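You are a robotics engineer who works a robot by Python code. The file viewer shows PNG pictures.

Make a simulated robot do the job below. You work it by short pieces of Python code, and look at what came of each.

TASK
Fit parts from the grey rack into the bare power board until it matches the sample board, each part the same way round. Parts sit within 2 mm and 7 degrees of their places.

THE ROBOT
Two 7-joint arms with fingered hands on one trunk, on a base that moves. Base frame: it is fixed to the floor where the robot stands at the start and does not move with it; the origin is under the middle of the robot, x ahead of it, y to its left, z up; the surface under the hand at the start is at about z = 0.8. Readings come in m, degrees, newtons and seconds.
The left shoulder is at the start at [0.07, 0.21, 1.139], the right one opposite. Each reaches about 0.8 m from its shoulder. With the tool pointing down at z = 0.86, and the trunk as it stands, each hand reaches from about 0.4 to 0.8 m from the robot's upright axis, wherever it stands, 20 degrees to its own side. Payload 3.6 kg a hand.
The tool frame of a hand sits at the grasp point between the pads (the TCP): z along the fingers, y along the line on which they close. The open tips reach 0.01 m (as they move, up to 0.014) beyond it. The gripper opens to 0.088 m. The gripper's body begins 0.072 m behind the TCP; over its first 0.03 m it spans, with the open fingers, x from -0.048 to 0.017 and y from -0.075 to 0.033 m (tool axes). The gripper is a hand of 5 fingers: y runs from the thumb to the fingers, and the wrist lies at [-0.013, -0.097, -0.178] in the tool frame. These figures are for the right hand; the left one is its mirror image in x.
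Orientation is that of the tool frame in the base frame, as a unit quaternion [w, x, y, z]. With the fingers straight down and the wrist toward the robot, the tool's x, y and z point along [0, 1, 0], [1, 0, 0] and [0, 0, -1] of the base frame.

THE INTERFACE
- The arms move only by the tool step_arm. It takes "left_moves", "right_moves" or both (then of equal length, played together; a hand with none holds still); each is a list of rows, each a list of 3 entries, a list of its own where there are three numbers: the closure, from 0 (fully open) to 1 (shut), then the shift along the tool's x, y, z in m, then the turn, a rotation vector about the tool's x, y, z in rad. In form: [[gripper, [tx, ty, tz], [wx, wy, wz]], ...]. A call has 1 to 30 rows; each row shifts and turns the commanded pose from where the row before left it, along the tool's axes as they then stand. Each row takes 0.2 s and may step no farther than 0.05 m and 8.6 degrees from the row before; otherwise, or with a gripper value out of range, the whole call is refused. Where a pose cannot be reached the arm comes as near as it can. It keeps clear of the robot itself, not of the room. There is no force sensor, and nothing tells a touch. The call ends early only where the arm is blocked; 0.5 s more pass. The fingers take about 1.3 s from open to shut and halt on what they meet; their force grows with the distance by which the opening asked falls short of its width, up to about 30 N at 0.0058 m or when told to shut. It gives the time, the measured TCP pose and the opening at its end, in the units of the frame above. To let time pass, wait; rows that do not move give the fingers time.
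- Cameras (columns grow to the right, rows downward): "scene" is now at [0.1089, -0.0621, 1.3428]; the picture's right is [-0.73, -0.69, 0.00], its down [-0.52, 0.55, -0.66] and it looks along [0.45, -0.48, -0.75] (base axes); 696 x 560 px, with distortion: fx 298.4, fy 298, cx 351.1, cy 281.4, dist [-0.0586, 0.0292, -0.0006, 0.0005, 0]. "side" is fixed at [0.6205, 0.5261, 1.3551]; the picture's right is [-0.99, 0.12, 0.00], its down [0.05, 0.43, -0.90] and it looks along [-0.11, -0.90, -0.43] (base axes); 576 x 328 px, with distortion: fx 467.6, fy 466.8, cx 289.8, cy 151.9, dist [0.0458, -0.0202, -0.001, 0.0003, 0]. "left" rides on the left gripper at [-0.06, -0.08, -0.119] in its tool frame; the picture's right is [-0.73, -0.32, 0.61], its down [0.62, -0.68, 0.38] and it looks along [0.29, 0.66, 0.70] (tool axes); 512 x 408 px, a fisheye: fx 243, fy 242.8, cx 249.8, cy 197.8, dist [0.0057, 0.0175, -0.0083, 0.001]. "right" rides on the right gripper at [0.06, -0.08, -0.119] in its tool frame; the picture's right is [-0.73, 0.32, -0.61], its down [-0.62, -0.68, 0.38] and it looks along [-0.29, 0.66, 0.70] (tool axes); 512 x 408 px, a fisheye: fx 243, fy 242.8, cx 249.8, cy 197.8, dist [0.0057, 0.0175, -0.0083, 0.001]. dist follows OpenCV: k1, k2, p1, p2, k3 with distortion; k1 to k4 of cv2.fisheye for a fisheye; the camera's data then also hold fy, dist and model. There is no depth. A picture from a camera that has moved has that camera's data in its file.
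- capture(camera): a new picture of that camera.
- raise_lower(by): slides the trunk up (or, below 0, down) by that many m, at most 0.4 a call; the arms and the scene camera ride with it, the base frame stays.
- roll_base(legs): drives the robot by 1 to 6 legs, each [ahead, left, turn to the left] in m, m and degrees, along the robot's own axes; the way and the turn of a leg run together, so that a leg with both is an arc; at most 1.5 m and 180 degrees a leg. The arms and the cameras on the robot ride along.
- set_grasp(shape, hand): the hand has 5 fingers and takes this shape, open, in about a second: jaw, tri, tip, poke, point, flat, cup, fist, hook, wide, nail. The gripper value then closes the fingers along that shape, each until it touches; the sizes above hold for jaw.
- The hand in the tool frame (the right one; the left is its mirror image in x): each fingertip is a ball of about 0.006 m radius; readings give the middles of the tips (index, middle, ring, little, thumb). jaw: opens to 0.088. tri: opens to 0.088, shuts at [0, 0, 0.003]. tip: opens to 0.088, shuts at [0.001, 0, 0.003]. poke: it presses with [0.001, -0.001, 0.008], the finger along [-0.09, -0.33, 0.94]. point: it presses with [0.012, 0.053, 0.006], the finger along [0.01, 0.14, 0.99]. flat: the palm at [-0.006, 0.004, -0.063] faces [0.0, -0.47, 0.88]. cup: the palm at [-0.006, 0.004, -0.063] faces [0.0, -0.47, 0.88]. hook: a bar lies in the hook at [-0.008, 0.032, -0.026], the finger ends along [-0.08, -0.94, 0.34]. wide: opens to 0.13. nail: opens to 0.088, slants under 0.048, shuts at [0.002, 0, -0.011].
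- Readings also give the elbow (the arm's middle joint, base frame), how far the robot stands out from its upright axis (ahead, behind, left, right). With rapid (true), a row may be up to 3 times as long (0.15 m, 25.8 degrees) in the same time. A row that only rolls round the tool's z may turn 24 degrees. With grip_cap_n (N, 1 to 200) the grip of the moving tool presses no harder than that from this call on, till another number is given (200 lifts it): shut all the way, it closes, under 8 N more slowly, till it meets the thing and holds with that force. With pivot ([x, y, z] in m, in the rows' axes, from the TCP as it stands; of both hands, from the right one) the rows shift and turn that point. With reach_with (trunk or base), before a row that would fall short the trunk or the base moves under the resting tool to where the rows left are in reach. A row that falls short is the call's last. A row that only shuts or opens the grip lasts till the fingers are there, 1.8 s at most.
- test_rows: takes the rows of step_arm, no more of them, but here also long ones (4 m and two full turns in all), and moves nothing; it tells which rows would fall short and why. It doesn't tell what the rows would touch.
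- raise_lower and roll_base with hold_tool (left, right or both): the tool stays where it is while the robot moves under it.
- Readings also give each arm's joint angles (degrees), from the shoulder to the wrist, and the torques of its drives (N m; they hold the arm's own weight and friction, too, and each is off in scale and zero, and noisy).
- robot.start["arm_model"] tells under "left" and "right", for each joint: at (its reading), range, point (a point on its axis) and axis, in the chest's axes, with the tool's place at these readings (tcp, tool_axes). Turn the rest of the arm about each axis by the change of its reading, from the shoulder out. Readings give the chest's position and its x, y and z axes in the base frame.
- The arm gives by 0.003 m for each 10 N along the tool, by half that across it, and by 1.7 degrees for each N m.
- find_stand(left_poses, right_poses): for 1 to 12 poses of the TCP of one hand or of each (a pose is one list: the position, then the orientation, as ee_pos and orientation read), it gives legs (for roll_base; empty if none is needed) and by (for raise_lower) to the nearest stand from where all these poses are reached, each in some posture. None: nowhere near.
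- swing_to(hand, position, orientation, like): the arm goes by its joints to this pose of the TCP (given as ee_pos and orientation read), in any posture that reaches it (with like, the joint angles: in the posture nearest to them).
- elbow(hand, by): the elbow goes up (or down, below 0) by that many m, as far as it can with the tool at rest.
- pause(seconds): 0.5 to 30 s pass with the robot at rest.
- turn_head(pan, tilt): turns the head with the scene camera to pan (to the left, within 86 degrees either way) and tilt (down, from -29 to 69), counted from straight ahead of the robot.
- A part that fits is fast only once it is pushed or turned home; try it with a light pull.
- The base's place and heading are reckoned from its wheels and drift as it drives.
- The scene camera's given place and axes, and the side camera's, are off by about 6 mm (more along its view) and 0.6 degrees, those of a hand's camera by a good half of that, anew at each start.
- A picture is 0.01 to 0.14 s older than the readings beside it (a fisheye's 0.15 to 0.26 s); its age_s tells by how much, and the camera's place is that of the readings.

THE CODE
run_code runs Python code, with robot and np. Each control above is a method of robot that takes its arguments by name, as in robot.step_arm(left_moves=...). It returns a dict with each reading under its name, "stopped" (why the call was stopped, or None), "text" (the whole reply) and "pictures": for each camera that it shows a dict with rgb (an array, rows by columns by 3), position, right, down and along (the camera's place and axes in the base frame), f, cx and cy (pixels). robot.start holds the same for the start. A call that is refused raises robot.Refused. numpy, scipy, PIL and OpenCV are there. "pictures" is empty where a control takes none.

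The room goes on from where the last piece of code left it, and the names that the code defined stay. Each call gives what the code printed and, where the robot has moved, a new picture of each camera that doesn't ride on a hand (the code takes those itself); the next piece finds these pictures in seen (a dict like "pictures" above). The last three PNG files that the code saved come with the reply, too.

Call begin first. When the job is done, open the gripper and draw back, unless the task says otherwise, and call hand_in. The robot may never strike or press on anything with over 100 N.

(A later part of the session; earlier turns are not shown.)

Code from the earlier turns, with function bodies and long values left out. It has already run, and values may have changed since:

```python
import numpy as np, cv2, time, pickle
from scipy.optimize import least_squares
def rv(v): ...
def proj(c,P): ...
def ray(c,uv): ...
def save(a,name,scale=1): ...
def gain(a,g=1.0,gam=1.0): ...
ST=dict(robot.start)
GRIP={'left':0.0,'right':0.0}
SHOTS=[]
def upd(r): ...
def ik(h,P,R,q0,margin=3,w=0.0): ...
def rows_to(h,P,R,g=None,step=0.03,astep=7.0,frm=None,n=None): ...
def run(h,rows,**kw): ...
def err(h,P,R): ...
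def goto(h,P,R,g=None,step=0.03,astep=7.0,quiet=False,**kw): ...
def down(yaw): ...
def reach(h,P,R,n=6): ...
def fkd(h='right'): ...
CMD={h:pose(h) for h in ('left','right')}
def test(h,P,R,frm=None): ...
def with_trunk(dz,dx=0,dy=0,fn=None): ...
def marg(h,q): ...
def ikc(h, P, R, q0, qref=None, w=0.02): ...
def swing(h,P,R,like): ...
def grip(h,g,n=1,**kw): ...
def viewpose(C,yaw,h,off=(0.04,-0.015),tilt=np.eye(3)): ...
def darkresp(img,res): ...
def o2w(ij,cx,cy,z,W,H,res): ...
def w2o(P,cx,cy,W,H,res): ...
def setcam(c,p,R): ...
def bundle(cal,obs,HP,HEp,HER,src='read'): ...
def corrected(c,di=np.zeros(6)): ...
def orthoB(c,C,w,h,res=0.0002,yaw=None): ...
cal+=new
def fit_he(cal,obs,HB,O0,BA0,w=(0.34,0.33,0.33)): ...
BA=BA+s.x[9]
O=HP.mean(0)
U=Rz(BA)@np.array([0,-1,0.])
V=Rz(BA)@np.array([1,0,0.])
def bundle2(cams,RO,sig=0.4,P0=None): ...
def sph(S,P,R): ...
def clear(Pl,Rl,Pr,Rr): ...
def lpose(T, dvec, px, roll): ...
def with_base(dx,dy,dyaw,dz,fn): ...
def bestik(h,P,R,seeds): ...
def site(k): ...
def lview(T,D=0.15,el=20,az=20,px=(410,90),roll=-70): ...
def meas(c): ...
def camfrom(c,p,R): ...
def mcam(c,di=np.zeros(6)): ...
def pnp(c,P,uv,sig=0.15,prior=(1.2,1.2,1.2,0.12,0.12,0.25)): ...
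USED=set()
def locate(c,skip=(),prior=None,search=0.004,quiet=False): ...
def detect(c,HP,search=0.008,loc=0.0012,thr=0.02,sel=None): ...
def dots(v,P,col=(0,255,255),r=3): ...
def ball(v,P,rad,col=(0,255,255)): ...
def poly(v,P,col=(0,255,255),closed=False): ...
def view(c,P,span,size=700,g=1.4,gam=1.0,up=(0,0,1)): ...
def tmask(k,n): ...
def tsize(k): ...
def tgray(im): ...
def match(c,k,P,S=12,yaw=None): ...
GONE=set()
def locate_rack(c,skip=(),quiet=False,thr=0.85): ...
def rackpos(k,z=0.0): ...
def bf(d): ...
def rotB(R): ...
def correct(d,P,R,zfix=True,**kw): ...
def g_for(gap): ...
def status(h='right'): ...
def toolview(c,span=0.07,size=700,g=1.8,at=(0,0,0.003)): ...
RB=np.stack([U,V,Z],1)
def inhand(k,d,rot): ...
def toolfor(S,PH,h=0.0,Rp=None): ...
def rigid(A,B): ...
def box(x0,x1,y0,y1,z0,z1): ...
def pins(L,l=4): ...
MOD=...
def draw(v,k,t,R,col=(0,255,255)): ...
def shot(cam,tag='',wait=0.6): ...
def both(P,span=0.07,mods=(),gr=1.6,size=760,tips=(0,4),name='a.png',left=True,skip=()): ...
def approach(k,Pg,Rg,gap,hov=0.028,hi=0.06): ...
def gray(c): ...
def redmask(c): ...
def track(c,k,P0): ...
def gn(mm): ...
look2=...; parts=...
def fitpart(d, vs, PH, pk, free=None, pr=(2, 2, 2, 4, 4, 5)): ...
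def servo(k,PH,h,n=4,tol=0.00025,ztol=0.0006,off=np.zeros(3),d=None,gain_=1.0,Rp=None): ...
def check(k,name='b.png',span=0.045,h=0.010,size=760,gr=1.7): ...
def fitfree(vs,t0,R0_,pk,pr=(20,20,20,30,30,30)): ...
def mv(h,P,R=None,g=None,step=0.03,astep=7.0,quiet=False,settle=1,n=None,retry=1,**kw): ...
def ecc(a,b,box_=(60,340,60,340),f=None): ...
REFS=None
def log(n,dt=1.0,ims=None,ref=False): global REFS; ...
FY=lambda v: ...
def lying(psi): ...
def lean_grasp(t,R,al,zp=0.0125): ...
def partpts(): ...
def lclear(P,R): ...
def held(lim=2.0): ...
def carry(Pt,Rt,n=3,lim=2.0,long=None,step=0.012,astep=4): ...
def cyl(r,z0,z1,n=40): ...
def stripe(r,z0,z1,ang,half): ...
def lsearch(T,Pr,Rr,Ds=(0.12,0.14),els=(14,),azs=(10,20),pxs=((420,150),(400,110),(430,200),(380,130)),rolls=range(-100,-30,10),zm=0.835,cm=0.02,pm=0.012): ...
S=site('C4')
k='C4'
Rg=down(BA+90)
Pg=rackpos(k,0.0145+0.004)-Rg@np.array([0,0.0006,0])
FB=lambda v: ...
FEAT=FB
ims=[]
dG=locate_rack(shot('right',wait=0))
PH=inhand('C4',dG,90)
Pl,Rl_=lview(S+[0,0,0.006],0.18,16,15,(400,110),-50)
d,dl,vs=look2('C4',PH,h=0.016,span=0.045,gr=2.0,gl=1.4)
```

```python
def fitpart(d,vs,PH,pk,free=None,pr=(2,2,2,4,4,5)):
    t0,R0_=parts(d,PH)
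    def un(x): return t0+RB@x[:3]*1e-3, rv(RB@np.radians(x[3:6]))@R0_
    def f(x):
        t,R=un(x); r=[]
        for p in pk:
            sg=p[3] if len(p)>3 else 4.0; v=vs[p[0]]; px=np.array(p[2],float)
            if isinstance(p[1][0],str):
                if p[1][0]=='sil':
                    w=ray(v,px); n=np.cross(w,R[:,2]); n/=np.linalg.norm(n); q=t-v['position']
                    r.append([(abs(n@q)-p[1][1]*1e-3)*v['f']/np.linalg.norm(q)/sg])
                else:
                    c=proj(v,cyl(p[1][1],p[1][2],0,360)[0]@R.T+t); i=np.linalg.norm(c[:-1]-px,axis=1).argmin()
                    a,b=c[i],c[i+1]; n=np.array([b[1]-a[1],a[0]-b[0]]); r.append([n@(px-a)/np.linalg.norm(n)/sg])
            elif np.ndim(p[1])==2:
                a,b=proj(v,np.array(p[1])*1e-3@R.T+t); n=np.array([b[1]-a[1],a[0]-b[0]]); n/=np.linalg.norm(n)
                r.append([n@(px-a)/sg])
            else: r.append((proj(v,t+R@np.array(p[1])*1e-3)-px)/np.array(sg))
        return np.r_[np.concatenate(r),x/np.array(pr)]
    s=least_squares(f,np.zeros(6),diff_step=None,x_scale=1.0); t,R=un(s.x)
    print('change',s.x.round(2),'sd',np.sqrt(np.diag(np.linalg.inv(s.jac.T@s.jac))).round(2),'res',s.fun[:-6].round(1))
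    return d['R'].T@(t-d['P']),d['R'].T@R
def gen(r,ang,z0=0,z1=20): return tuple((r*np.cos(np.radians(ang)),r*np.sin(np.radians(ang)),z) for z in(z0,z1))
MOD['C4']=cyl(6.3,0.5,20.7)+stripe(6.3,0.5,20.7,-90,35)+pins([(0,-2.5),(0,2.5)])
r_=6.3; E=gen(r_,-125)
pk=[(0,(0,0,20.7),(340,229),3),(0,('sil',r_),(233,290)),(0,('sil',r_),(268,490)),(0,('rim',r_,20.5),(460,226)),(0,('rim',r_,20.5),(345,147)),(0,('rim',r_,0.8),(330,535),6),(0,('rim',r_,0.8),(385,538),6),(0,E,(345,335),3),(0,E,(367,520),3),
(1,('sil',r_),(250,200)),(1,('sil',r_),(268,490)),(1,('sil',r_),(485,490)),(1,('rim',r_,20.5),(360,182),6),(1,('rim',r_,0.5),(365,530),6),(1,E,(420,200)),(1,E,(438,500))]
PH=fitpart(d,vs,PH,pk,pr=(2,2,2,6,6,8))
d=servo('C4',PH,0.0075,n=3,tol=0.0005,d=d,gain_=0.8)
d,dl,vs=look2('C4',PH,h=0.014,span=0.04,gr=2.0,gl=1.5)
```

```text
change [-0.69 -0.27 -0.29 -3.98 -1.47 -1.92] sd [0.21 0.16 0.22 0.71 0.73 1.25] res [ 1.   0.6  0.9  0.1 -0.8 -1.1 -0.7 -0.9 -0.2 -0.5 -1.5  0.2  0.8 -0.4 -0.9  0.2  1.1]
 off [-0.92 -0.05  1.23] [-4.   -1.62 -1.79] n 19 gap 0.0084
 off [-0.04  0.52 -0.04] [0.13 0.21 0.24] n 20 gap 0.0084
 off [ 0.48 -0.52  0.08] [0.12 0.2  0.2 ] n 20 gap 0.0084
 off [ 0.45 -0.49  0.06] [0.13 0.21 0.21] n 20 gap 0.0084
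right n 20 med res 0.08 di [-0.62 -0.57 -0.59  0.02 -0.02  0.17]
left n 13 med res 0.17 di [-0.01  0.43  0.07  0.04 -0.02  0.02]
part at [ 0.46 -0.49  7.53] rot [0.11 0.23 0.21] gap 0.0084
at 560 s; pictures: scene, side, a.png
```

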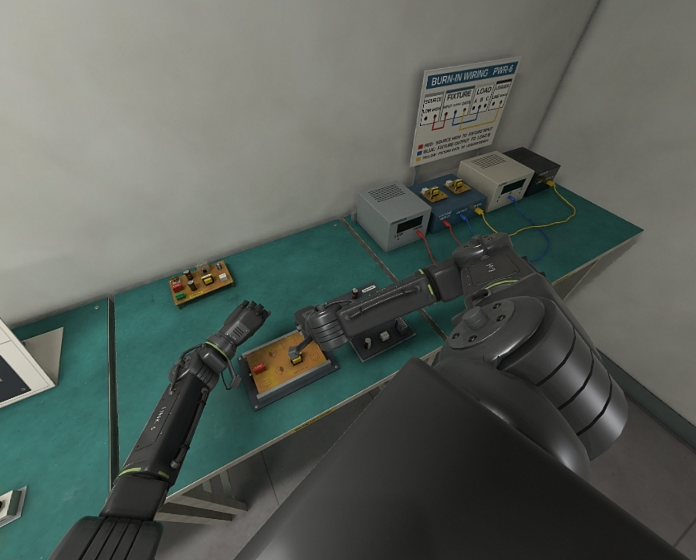

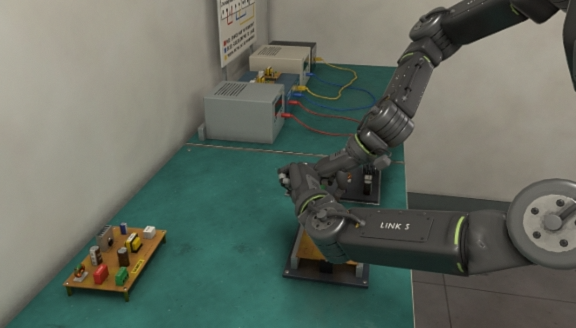

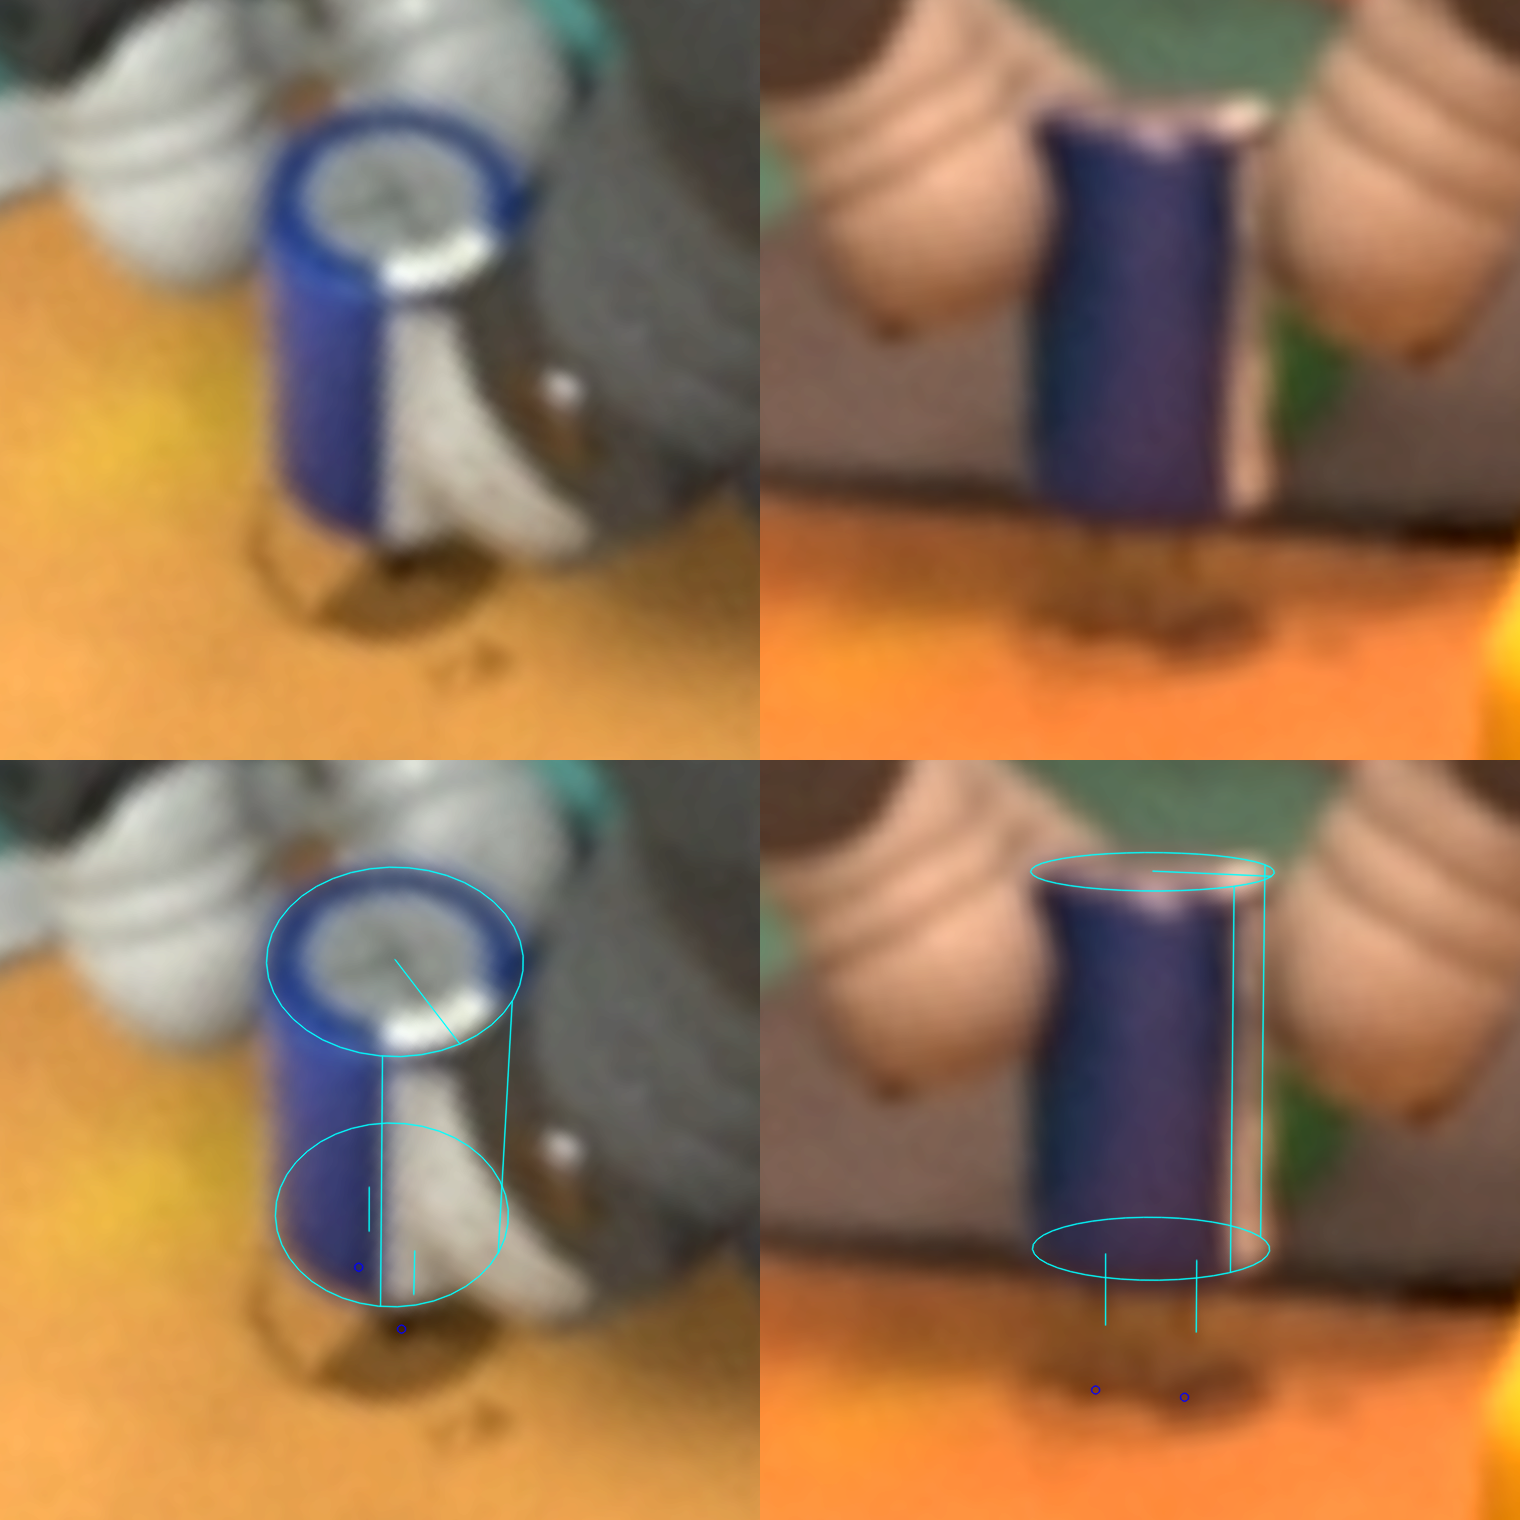

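```python
d=servo('C4',PH,0.007,n=8,tol=0.00025,ztol=0.0012,d=d,gain_=0.6)
def trunk(by):
    r=upd(robot.raise_lower(by=float(by)))
    for h in CMD: CMD[h]=(CMD[h][0]+[0,0,by],CMD[h][1])
    return r
def where(k,PH):
    d=locate(shot('right',k),skip=(k,),quiet=True); t,R=parts(d,PH); e=bf(t-site(k)); print(' part',e,rotB(R@RB.T),'n',len(d['res']),'gap',ST['right_finger_gap'],'slip',ecc(REFS,d,f=FEAT)); return d,e
log(1,0.5,ref=True)
trunk(-0.001); d,e=where('C4',PH)
trunk(-0.001); d,e=where('C4',PH)
```

```text
off [ 0.46 -0.49  0.53] [0.11 0.23 0.21] n 20 gap 0.0084
 off [-0.36  0.33  0.66] [0.15 0.21 0.22] n 20 gap 0.0084
 off [-0.79 -0.3  -0.3 ] [0.15 0.22 0.21] n 20 gap 0.0084
 off [ 0.2  -0.53 -0.22] [0.12 0.22 0.2 ] n 20 gap 0.0084
 off [ 0.29 -0.17  0.93] [0.12 0.17 0.2 ] n 20 gap 0.0084
 off [-0.57  0.61 -0.04] [0.13 0.23 0.22] n 20 gap 0.0084
 off [0.47 0.41 0.08] [0.14 0.22 0.2 ] n 20 gap 0.0084
 off [ 0.08  0.06 -0.75] [0.13 0.25 0.23] n 20 gap 0.0084
568.6 0.0084 [[7.0, 11.3, 4.0], [-7.6, 9.8, 3.3], [0.3, -11.0, 2.4]] (array([0., 0.]), 0.0)
 part [0.24 0.49 5.49] [0.14 0.22 0.22] n 20 gap 0.0084 slip (array([ 0.  , -0.05]), -0.3)
 part [-0.18 -0.07  4.53] [0.13 0.21 0.23] n 20 gap 0.0084 slip (array([-0.01, -0.05]), -0.5)
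at 571 s; pictures: scene, side
```

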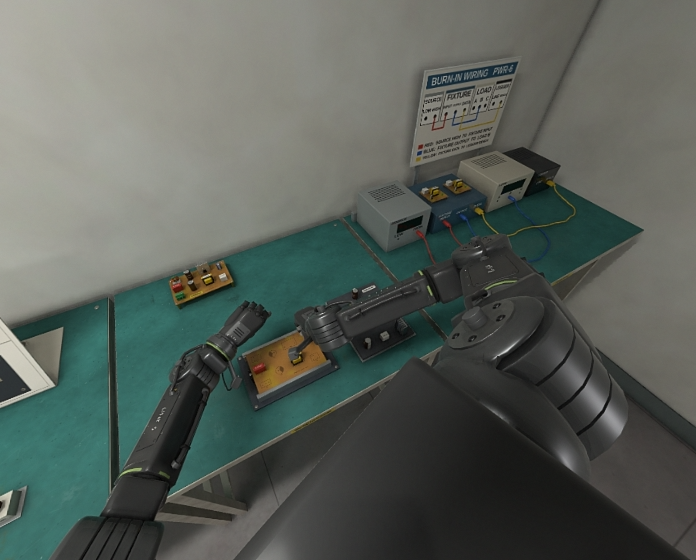

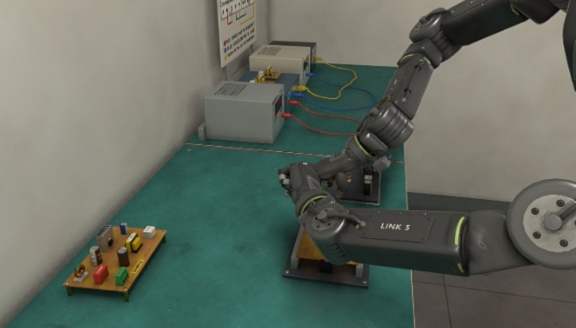

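```python
trunk(-0.0015); d,e=where('C4',PH)
d,dl,vs=look2('C4',PH,h=0.011,span=0.04,gr=2.0,gl=1.5)
```

```text
part [0.02 0.28 2.6 ] [0.16 0.21 0.19] n 19 gap 0.0084 slip (array([0.02, 0.01]), 0.1)
right n 19 med res 0.11 di [ 0.   -0.01 -1.1   0.02 -0.03  0.2 ]
left n 13 med res 0.16 di [-0.08  0.05 -0.05  0.05 -0.04  0.  ]
part at [0.   0.27 2.56] rot [0.17 0.22 0.19] gap 0.0084
at 573 s; pictures: scene, side, a.png
```

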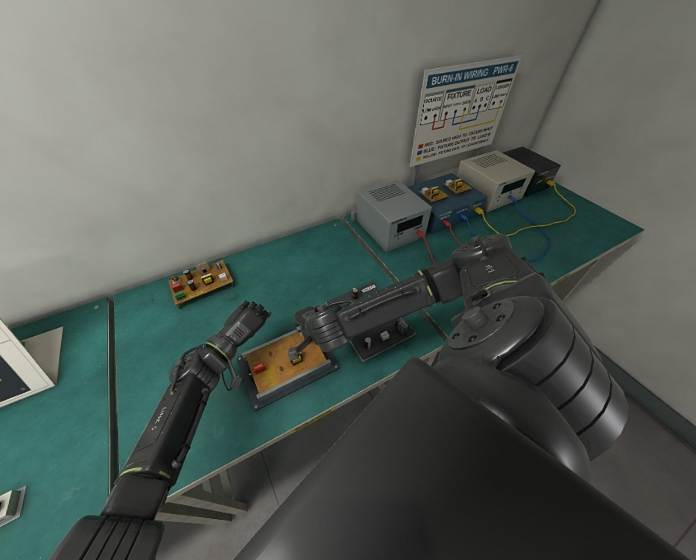

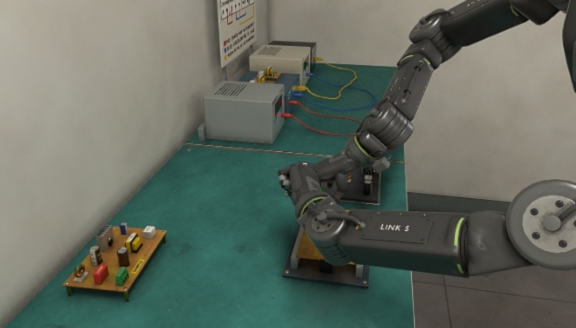

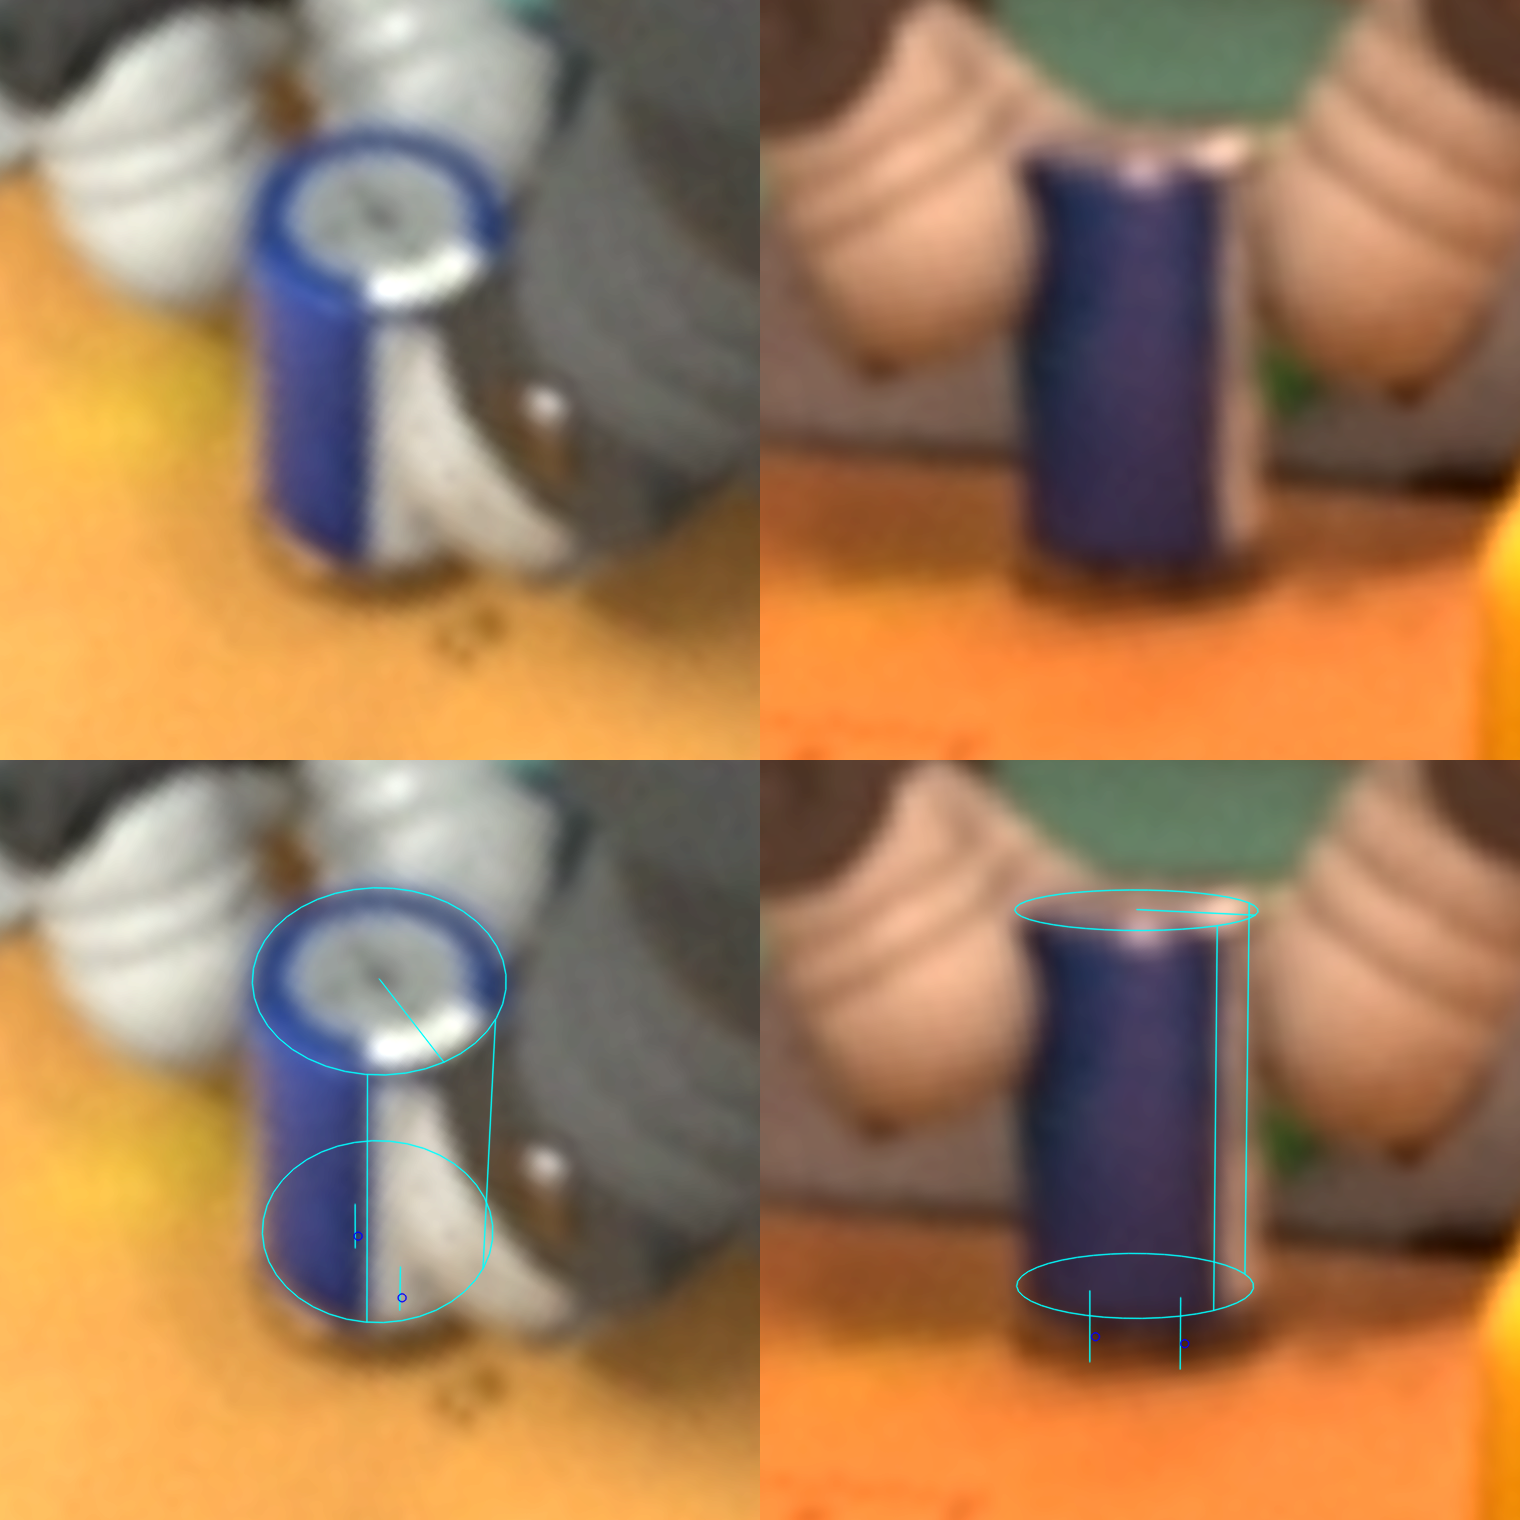

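```python
trunk(-0.0015); d,e=where('C4',PH)
trunk(-(e[2]+0.4)*1e-3); d,e=where('C4',PH)
d,dl,vs=look2('C4',PH,h=0.011,span=0.04,gr=2.0,gl=1.5,model=False)
grip('right',gn(24),2)
mv('right',CMD['right'][0]+[0,0,0.025],step=0.005,quiet=True)
trunk(0.007)
_=check('C4',span=0.04,h=0.011,gr=2.0)
```

```text
part [0.09 0.51 1.66] [0.15 0.23 0.2 ] n 19 gap 0.0084 slip (array([ 0.06, -0.  ]), 0.1)
 part [-0.35  0.23 -0.47] [0.12 0.24 0.2 ] n 19 gap 0.0084 slip (array([ 0.03, -0.48]), -1.2)
right n 19 med res 0.08 di [-0.28 -0.07 -0.8   0.03 -0.02  0.16]
left n 14 med res 0.26 di [ 0.01  0.31  0.01  0.01 -0.07 -0.04]
part at [-0.32  0.18 -0.49] rot [0.13 0.24 0.19] gap 0.0084
right n 20 med res 0.07 di [ 0.15  0.07 -0.84 -0.01  0.02  0.19]
left n 12 med res 0.19 di [-0.1  -0.26  0.49 -0.08 -0.07 -0.09]
at 581 s; pictures: scene, side, a.png, b.png
```

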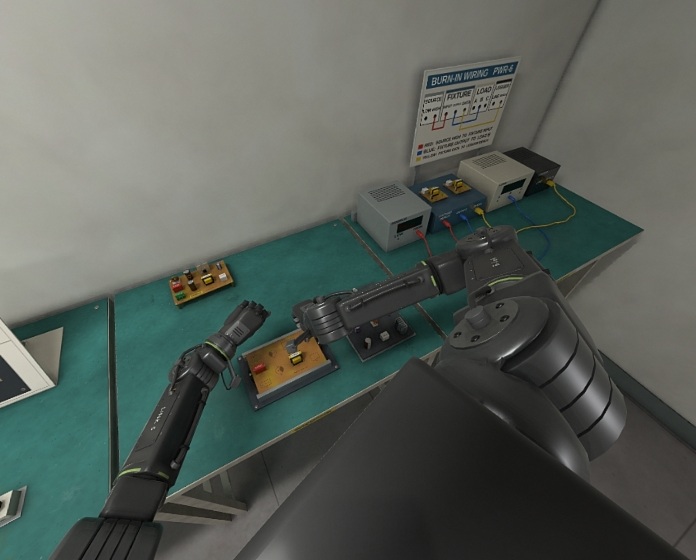

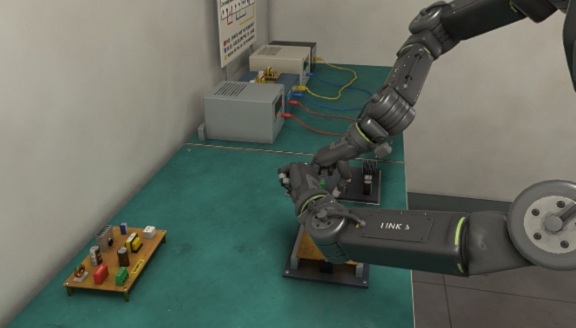

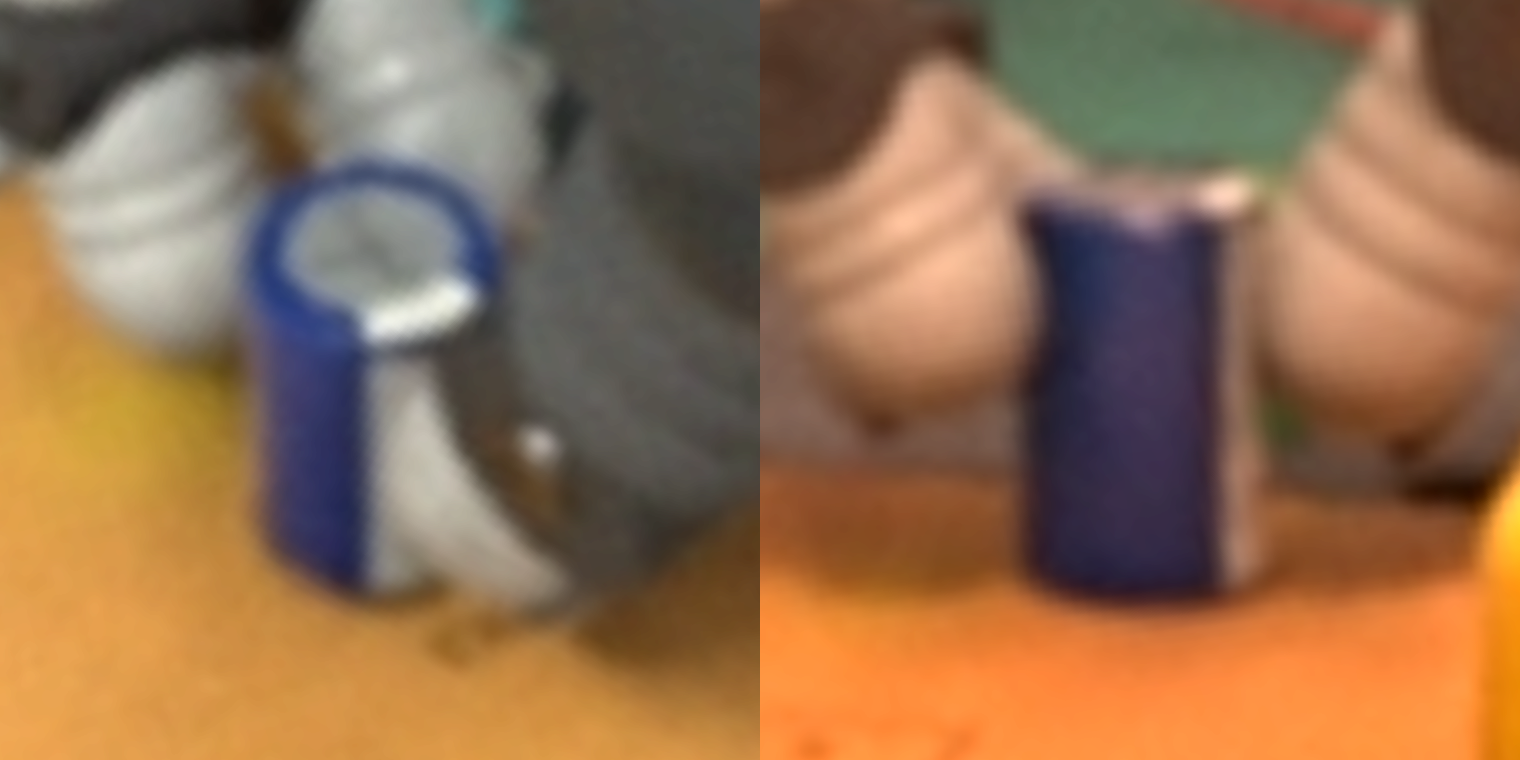

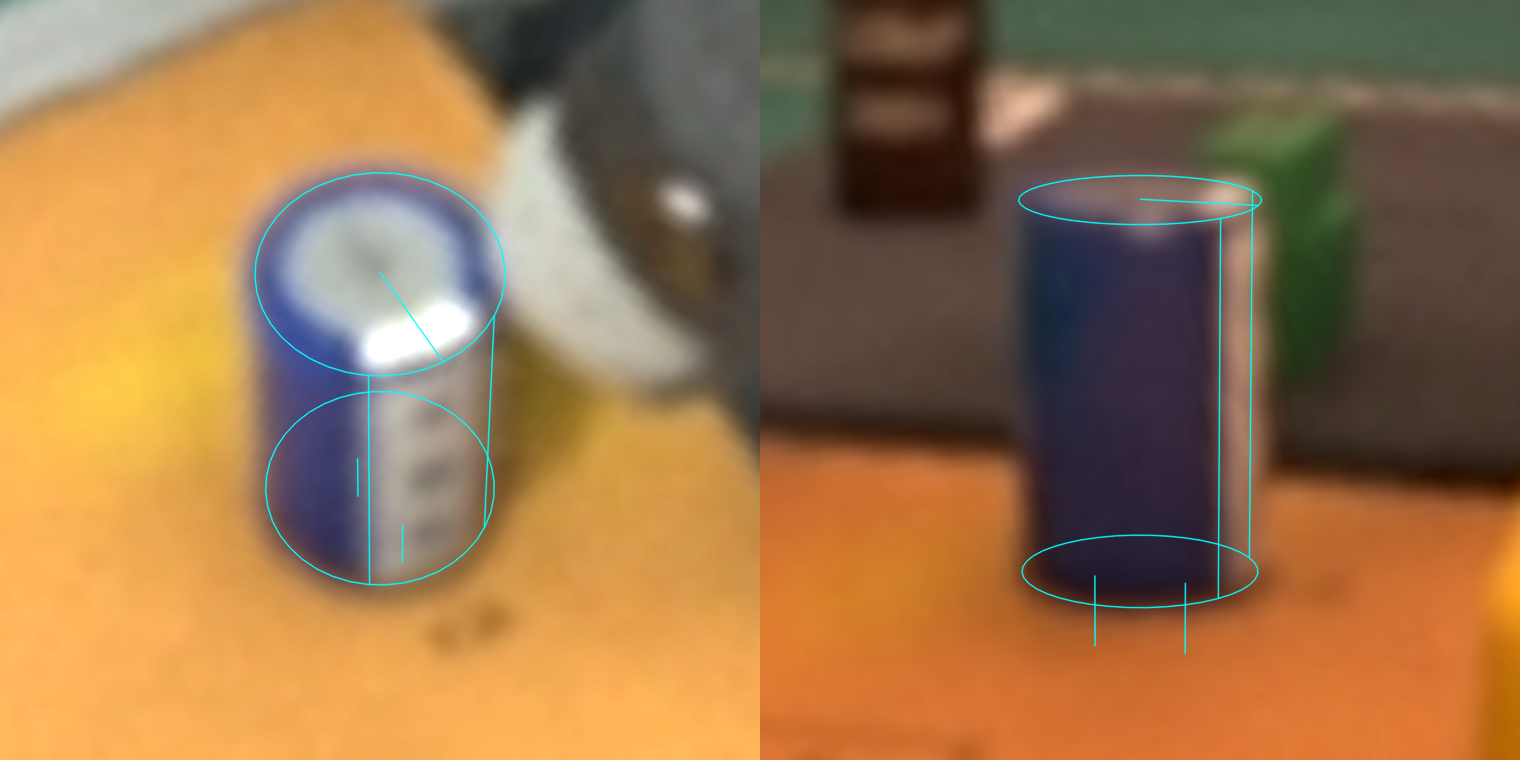

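```python
USED.add('C4')
_u=set(USED); USED.clear()
cc=[locate(c,quiet=True,prior=(2,2,2,.2,.2,.5)) for c in cal[:13]]+[locate(c,quiet=True,prior=(2,2,2,.2,.2,.5)) for c in (cal[13],cal[18],cal[20])]
USED.update(_u)
PRES=0.0002; MW,MH=0.19,0.13
def hpass(im):
    g=np.log(im[...,0].astype(np.float32)*0.6+im[...,1].astype(np.float32)*0.4+6)
    return cv2.GaussianBlur(g,(0,0),1.5)-cv2.GaussianBlur(g,(0,0),8)
st=np.array([hpass(orthoB(c,O,MW,MH,PRES)) for c in cc]); MOS=np.median(st,0).astype(np.float32)
Hh,Ww=MOS.shape
def b2w(p): p=np.asarray(p,float); return O+((p[...,0]-(Ww-1)/2)*PRES)[...,None]*U-((p[...,1]-(Hh-1)/2)*PRES)[...,None]*V
msk=np.zeros(MOS.shape,np.uint8); jj,ii=np.meshgrid(np.arange(Ww),np.arange(Hh)); uu=(jj-(Ww-1)/2)*0.2; vv=-(ii-(Hh-1)/2)*0.2
msk[(abs(uu)<80)&(vv<52)&(vv>-49)]=1
FP=np.round(cv2.goodFeaturesToTrack(MOS,140,0.012,16,mask=msk,blockSize=15)[:,0]).astype(int); FW=b2w(FP); print(len(FP))
def covered(P,skip=()):
    for k in set(USED):
        m=np.concatenate(MOD[k]); q=(P-site(k))@RB
        if m[:,0].min()-0.002<q[0]<m[:,0].max()+0.002 and m[:,1].min()-0.002<q[1]<m[:,1].max()+0.002: return True
    return False
def pmatch(d,S,thr):
    im=orthoB(d,O,MW,MH,PRES); H_=hpass(im); out={}; n=13
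    for i,(u,v) in enumerate(FP):
        if covered(FW[i]): continue
        if min(u,v)<n+S or u+n+S>=Ww or v+n+S>=Hh: continue
        w=im[v-n:v+n+1,u-n:u+n+1].astype(float)
        if ((w[...,0]-w[...,2])>(0.15 if d['cam']=='right' else 0.55)*w[...,0]).mean()<0.93: continue
        r=cv2.matchTemplate(H_[v-n-S:v+n+S+1,u-n-S:u+n+S+1],MOS[v-n:v+n+1,u-n:u+n+1],cv2.TM_CCOEFF_NORMED)
        a,b=np.unravel_index(r.argmax(),r.shape)
        if r[a,b]<thr or a in(0,2*S) or b in(0,2*S): continue
        dx=(r[a,b-1]-r[a,b+1])/(2*(r[a,b-1]-2*r[a,b]+r[a,b+1])); dy=(r[a-1,b]-r[a+1,b])/(2*(r[a-1,b]-2*r[a,b]+r[a+1,b]))
        out[i]=(proj(d,b2w([u+b-S+dx,v+a-S+dy])),np.array([b-S+dx,a-S+dy]))
    return out
locate_h=locate
def locate(c,skip=(),prior=None,search=0.004,quiet=False):
    right=c['cam']=='right'
    prior=prior or ((1.0,1.2,0.9,0.1,0.1,0.2) if right else (0.8,0.8,0.8,0.12,0.12,0.15))
    d=mcam(c); thr=0.72 if right else 0.62
    o=pmatch(d,15,thr)
    if len(o)<2: print('no marks'); d['res']=np.zeros(0); d['di']=np.zeros(6); return d
    sh=np.array([v[1] for v in o.values()]); cnt=(np.linalg.norm(sh[:,None]-sh[None],axis=2)<4.5).sum(1); m=sh[cnt.argmax()]
    ks=[k for k in o if np.linalg.norm(o[k][1]-m)<5]
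    d=pnp(c,FW[ks],[o[k][0] for k in ks],sig=0.2,prior=prior)
    o=pmatch(d,5,thr); ks=list(o)
    if len(ks)>=2: d=pnp(c,FW[ks],[o[k][0] for k in ks],sig=0.15,prior=prior)
    if not quiet: print(c['cam'],'n',len(ks),'med res',np.median(d['res']).round(2),'di',d['di'].round(2))
    return d
im=np.repeat(gain(128+MOS*900)[...,None],3,2).copy()
for u,v in FP: cv2.circle(im,(int(u),int(v)),4,(255,0,0),1)
save(im,'a.png',1.4)
for c in SHOTS[-12:]:
    a=locate(c); b=locate_h(c,skip=('C4',),quiet=True); print('   vs holes',bf(a['P']-b['P']))
```

```text
83
right n 55 med res 0.09 di [ 0.06 -0.15 -0.37  0.05 -0.06  0.16]
   vs holes [-0.    0.05 -0.1 ]
right n 55 med res 0.09 di [-0.61 -1.02 -0.82  0.   -0.03  0.17]
   vs holes [-0.    0.01 -0.03]
right n 55 med res 0.07 di [-0.19 -0.41 -0.91  0.01 -0.04  0.13]
   vs holes [ 0.01 -0.03  0.02]
right n 55 med res 0.11 di [ 0.02  0.06 -1.03 -0.   -0.05  0.2 ]
   vs holes [-0.02  0.01  0.02]
right n 55 med res 0.11 di [ 0.02 -0.   -1.1   0.01 -0.05  0.2 ]
   vs holes [-0.02  0.02 -0.  ]
left n 29 med res 0.26 di [-0.    0.08 -0.06  0.03 -0.04  0.  ]
   vs holes [-0.05  0.07 -0.01]
right n 55 med res 0.1 di [ 0.06 -0.25 -0.19  0.01 -0.04  0.16]
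   vs holes [-0.01 -0.    0.01]
right n 54 med res 0.08 di [-0.22 -0.04 -0.79  0.02 -0.06  0.16]
   vs holes [-0.03  0.   -0.01]
right n 54 med res 0.09 di [-0.26 -0.04 -0.82  0.03 -0.06  0.17]
   vs holes [-0.03  0.02 -0.01]
left n 27 med res 0.21 di [ 0.19  0.27 -0.09  0.04 -0.03  0.01]
   vs holes [-0.02  0.19 -0.1 ]
right n 57 med res 0.08 di [ 0.15  0.09 -0.85 -0.02  0.    0.19]
   vs holes [-0.03  0.   -0.01]
left n 30 med res 0.21 di [-0.   -0.21  0.47  0.   -0.07  0.02]
   vs holes [-0.08  0.08 -0.02]
at 581 s; pictures: a.png
```

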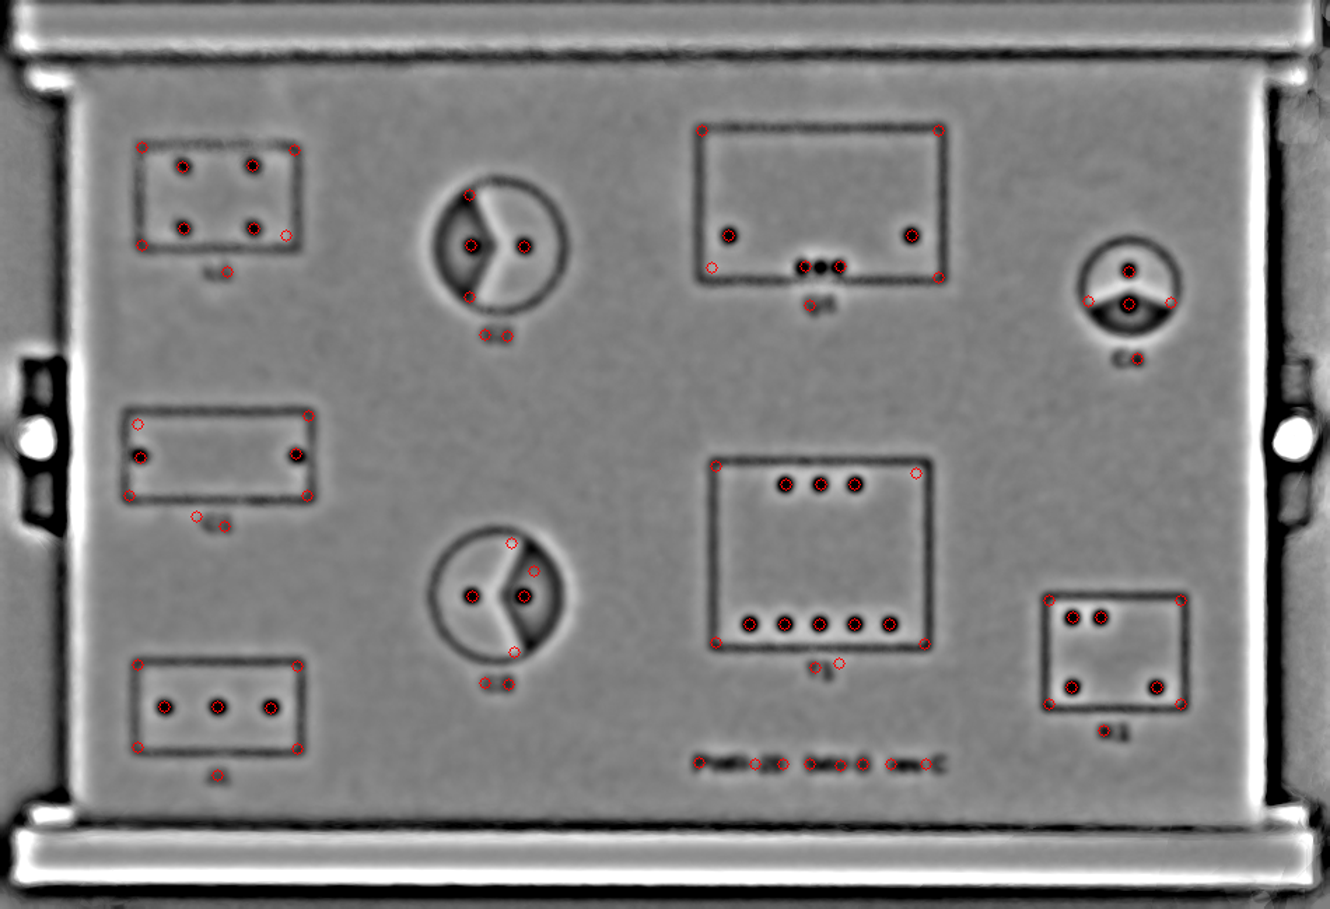

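```python
S=site('K1'); k='K1'
MOD['K1']=box(-9.6,9.6,-7.7,7.7,0.4,15.2)+pins([(-6,5),(-2,5),(-6,-5),(6,-5)])
for o in lsearch(S+[0,0,0.006],S+[0,0,0.02],down(BA+180),Ds=(0.15,0.17),els=(14,17),azs=(18,25),rolls=(-80,-65,-50))[:8]: print(o)
mv('left',CMD['left'][0]+[0,0.05,0.02],quiet=True)
mv('right',CMD['right'][0]+[0,0,0.015],quiet=True)
upd(robot.set_grasp(shape='tip',hand='right')); GRIP['right']=0
Rg=down(BA); Pg=rackpos(k,0.0095+0.0042)-Rg@np.array([0,-0.0004,0])
d=approach(k,Pg,Rg,0.026); status()
save(toolview(d,0.07,700,2)['rgb'],'a.png')
```

```text
(0.17, 14, 18, (400, 110), -80, 0.032, 0.852, 0.016, array([ 40.,   1., -78.,  52.,   3.,  19.,  23.]), 24)
(0.17, 17, 18, (400, 110), -80, 0.028, 0.856, 0.02, array([ 42.,   2., -79.,  55.,  -0.,  14.,  26.]), 25)
right cmd [ 0.3153 -0.4198  0.884 ] read-cmd mm [ 0.7  0.3 -0.8] deg [-0.03 -0.16  0.13] gap 0.0285 q [ 20  95 -78 125  -5 -41 110]
rack ['A', 'B', 'P'] [0.2  0.13 0.41] di [ 0.11  0.11 -1.54  0.    0.02  0.04]
  correct by [  0.47  -0.19 -21.15] [-0.01  0.05 -0.12]
  correct by [ 0.17  0.06 -6.08] [-0.02  0.02 -0.13]
rack ['A', 'B', 'P', 'K1'] [0.25 0.15 0.42 0.05] di [ 0.39  0.02 -0.72 -0.    0.02  0.12]
left over [0.61 0.01 0.72] [ 0.   -0.02  0.13]
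gap 0.0289 tips [[-0.6, 19.7, 2.8], [-7.5, -3.3, -40.2], [0.7, -21.4, 2.1]]
at 590 s; pictures: scene, side, a.png
```

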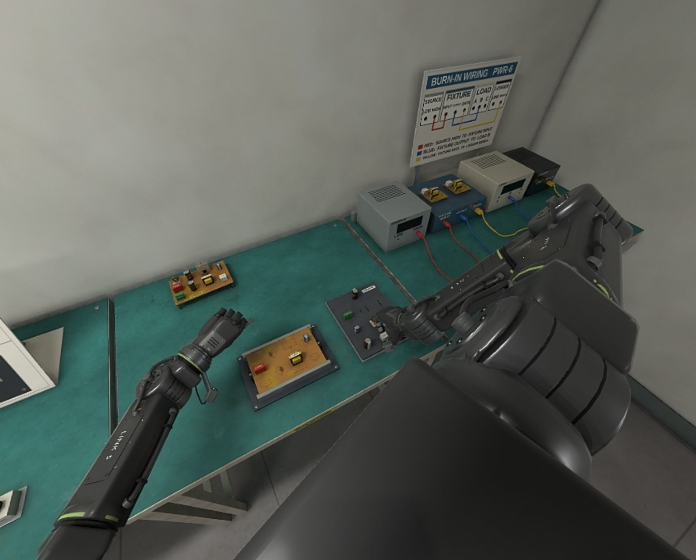

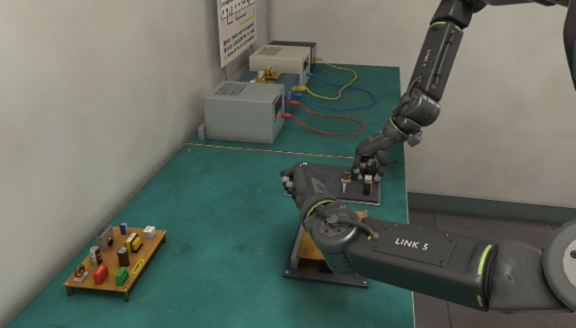

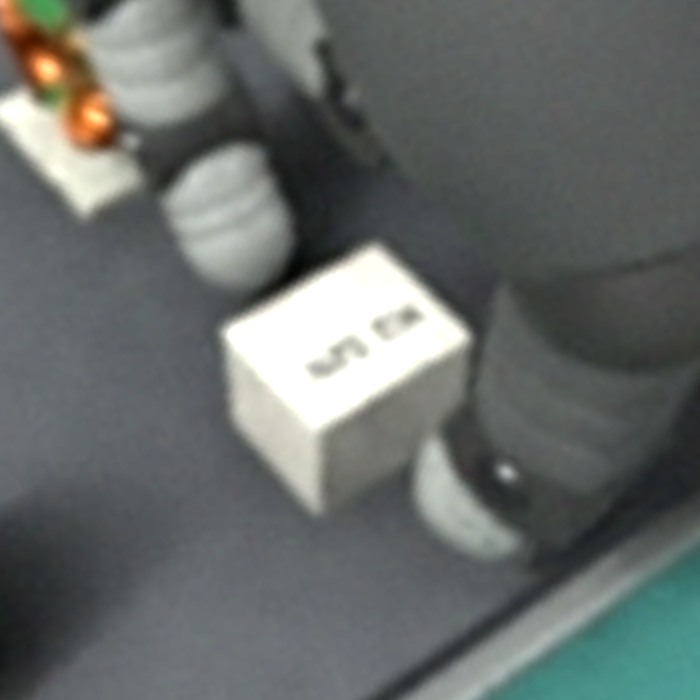

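```python
def chain(poses,astep=8.0,step=0.05):
    rows=[]; frm=CMD['right']
    for p in poses: rows+=rows_to('right',p[0],p[1],None,step,astep,frm=frm); frm=p
    return rows
def chain_test(poses):
    rows=chain(poses,astep=25,step=0.12); t=robot.test_rows(right_moves=rows)['text']; print(len(rows),t.split('\n')[0])
correct(d,Pg,Rg)
d=locate_rack(shot('right',k)); print(bf(d['P']-Pg))
PH=inhand(k,d,180); P1=Pg+[0,0,0.05]; P3,R3=toolfor(S,PH,0.035)
chain_test([(P1,Rg),((P1+P3)/2,down(BA+90)),(P3,R3),toolfor(S,PH,0)])
FW_=lambda v:np.clip((v.astype(np.float32).mean(2)-0.8*np.percentile(v.mean(2),99))/10,0,1).astype(np.float32); FEAT=FW_
ims=[]; log(1,0.5,ims,ref=True)
grip('right',gn(13.6),2); status(); log(4,ims=ims)
dG=locate_rack(shot('right',wait=0)); log(1,0.5,ref=True)
mv('right',CMD['right'][0]+[0,0,0.0028],step=0.0014,quiet=True); log(4,ims=ims)
save(np.hstack(ims),'a.png')
```

```text
correct by [-0.61 -0.01 -0.72] [-0.    0.02 -0.13]
rack ['A', 'B', 'P', 'K1'] [0.15 0.21 0.42 0.09] di [ 0.41  0.03 -0.55 -0.01  0.02  0.03]
[-0.76 -0.09 -0.23]
10 every row is in reach
592.2 0.0289 [[-0.6, 19.7, 2.8], [-7.5, -3.3, -40.2], [0.7, -21.4, 2.1]] (array([0., 0.]), 0.0)
gap 0.0132 tips [[1.5, 11.1, 2.4], [-6.9, -2.8, -47.6], [-0.1, -14.3, 1.9]]
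595.1 0.014 [[1.1, 10.5, 3.8], [-7.3, -1.8, -48.3], [0.1, -12.6, 1.3]] (array([-1.24,  0.12]), -8.3)
596.1 0.0143 [[0.9, 11.4, 2.7], [-7.8, -2.9, -45.7], [0.5, -13.6, 1.9]] (array([-0.56, -0.22]), 1.4)
597.1 0.0161 [[-0.2, 11.9, 3.3], [-6.6, -2.2, -45.3], [1.3, -14.0, 2.3]] (array([-0.55, -0.21]), 1.5)
598.1 0.0152 [[-0.2, 11.9, 3.3], [-7.4, -2.8, -47.3], [0.0, -13.1, 2.4]] (array([-0.18, -0.13]), -0.2)
rack ['A', 'B', 'P'] [0.12 0.14 0.45] di [ 0.46  0.05 -0.54 -0.    0.01 -0.03]
598.6 0.0144 [[1.0, 10.9, 3.2], [-7.1, -2.8, -47.7], [0.2, -12.0, 2.0]] (array([0., 0.]), -0.0)
601.0 0.0144 [[0.4, 10.5, 2.0], [-6.7, -2.7, -46.6], [-0.1, -13.4, 2.0]] (array([-0.07,  0.11]), -0.9)
602.0 0.0144 [[0.3, 12.4, 2.8], [-7.2, -2.9, -45.7], [-0.1, -13.4, 2.0]] (array([0.19, 0.38]), -1.4)
603.0 0.0136 [[0.3, 12.4, 2.3], [-7.2, -2.9, -45.7], [-0.1, -13.4, 2.0]] (array([-0.03,  0.72]), -1.2)
604.0 0.0111 [[-0.5, 12.7, 4.7], [-7.4, -3.0, -42.3], [0.4, -13.6, 2.6]] (array([0.28, 0.56]), -1.3)
at 604 s; pictures: scene, side, a.png
```

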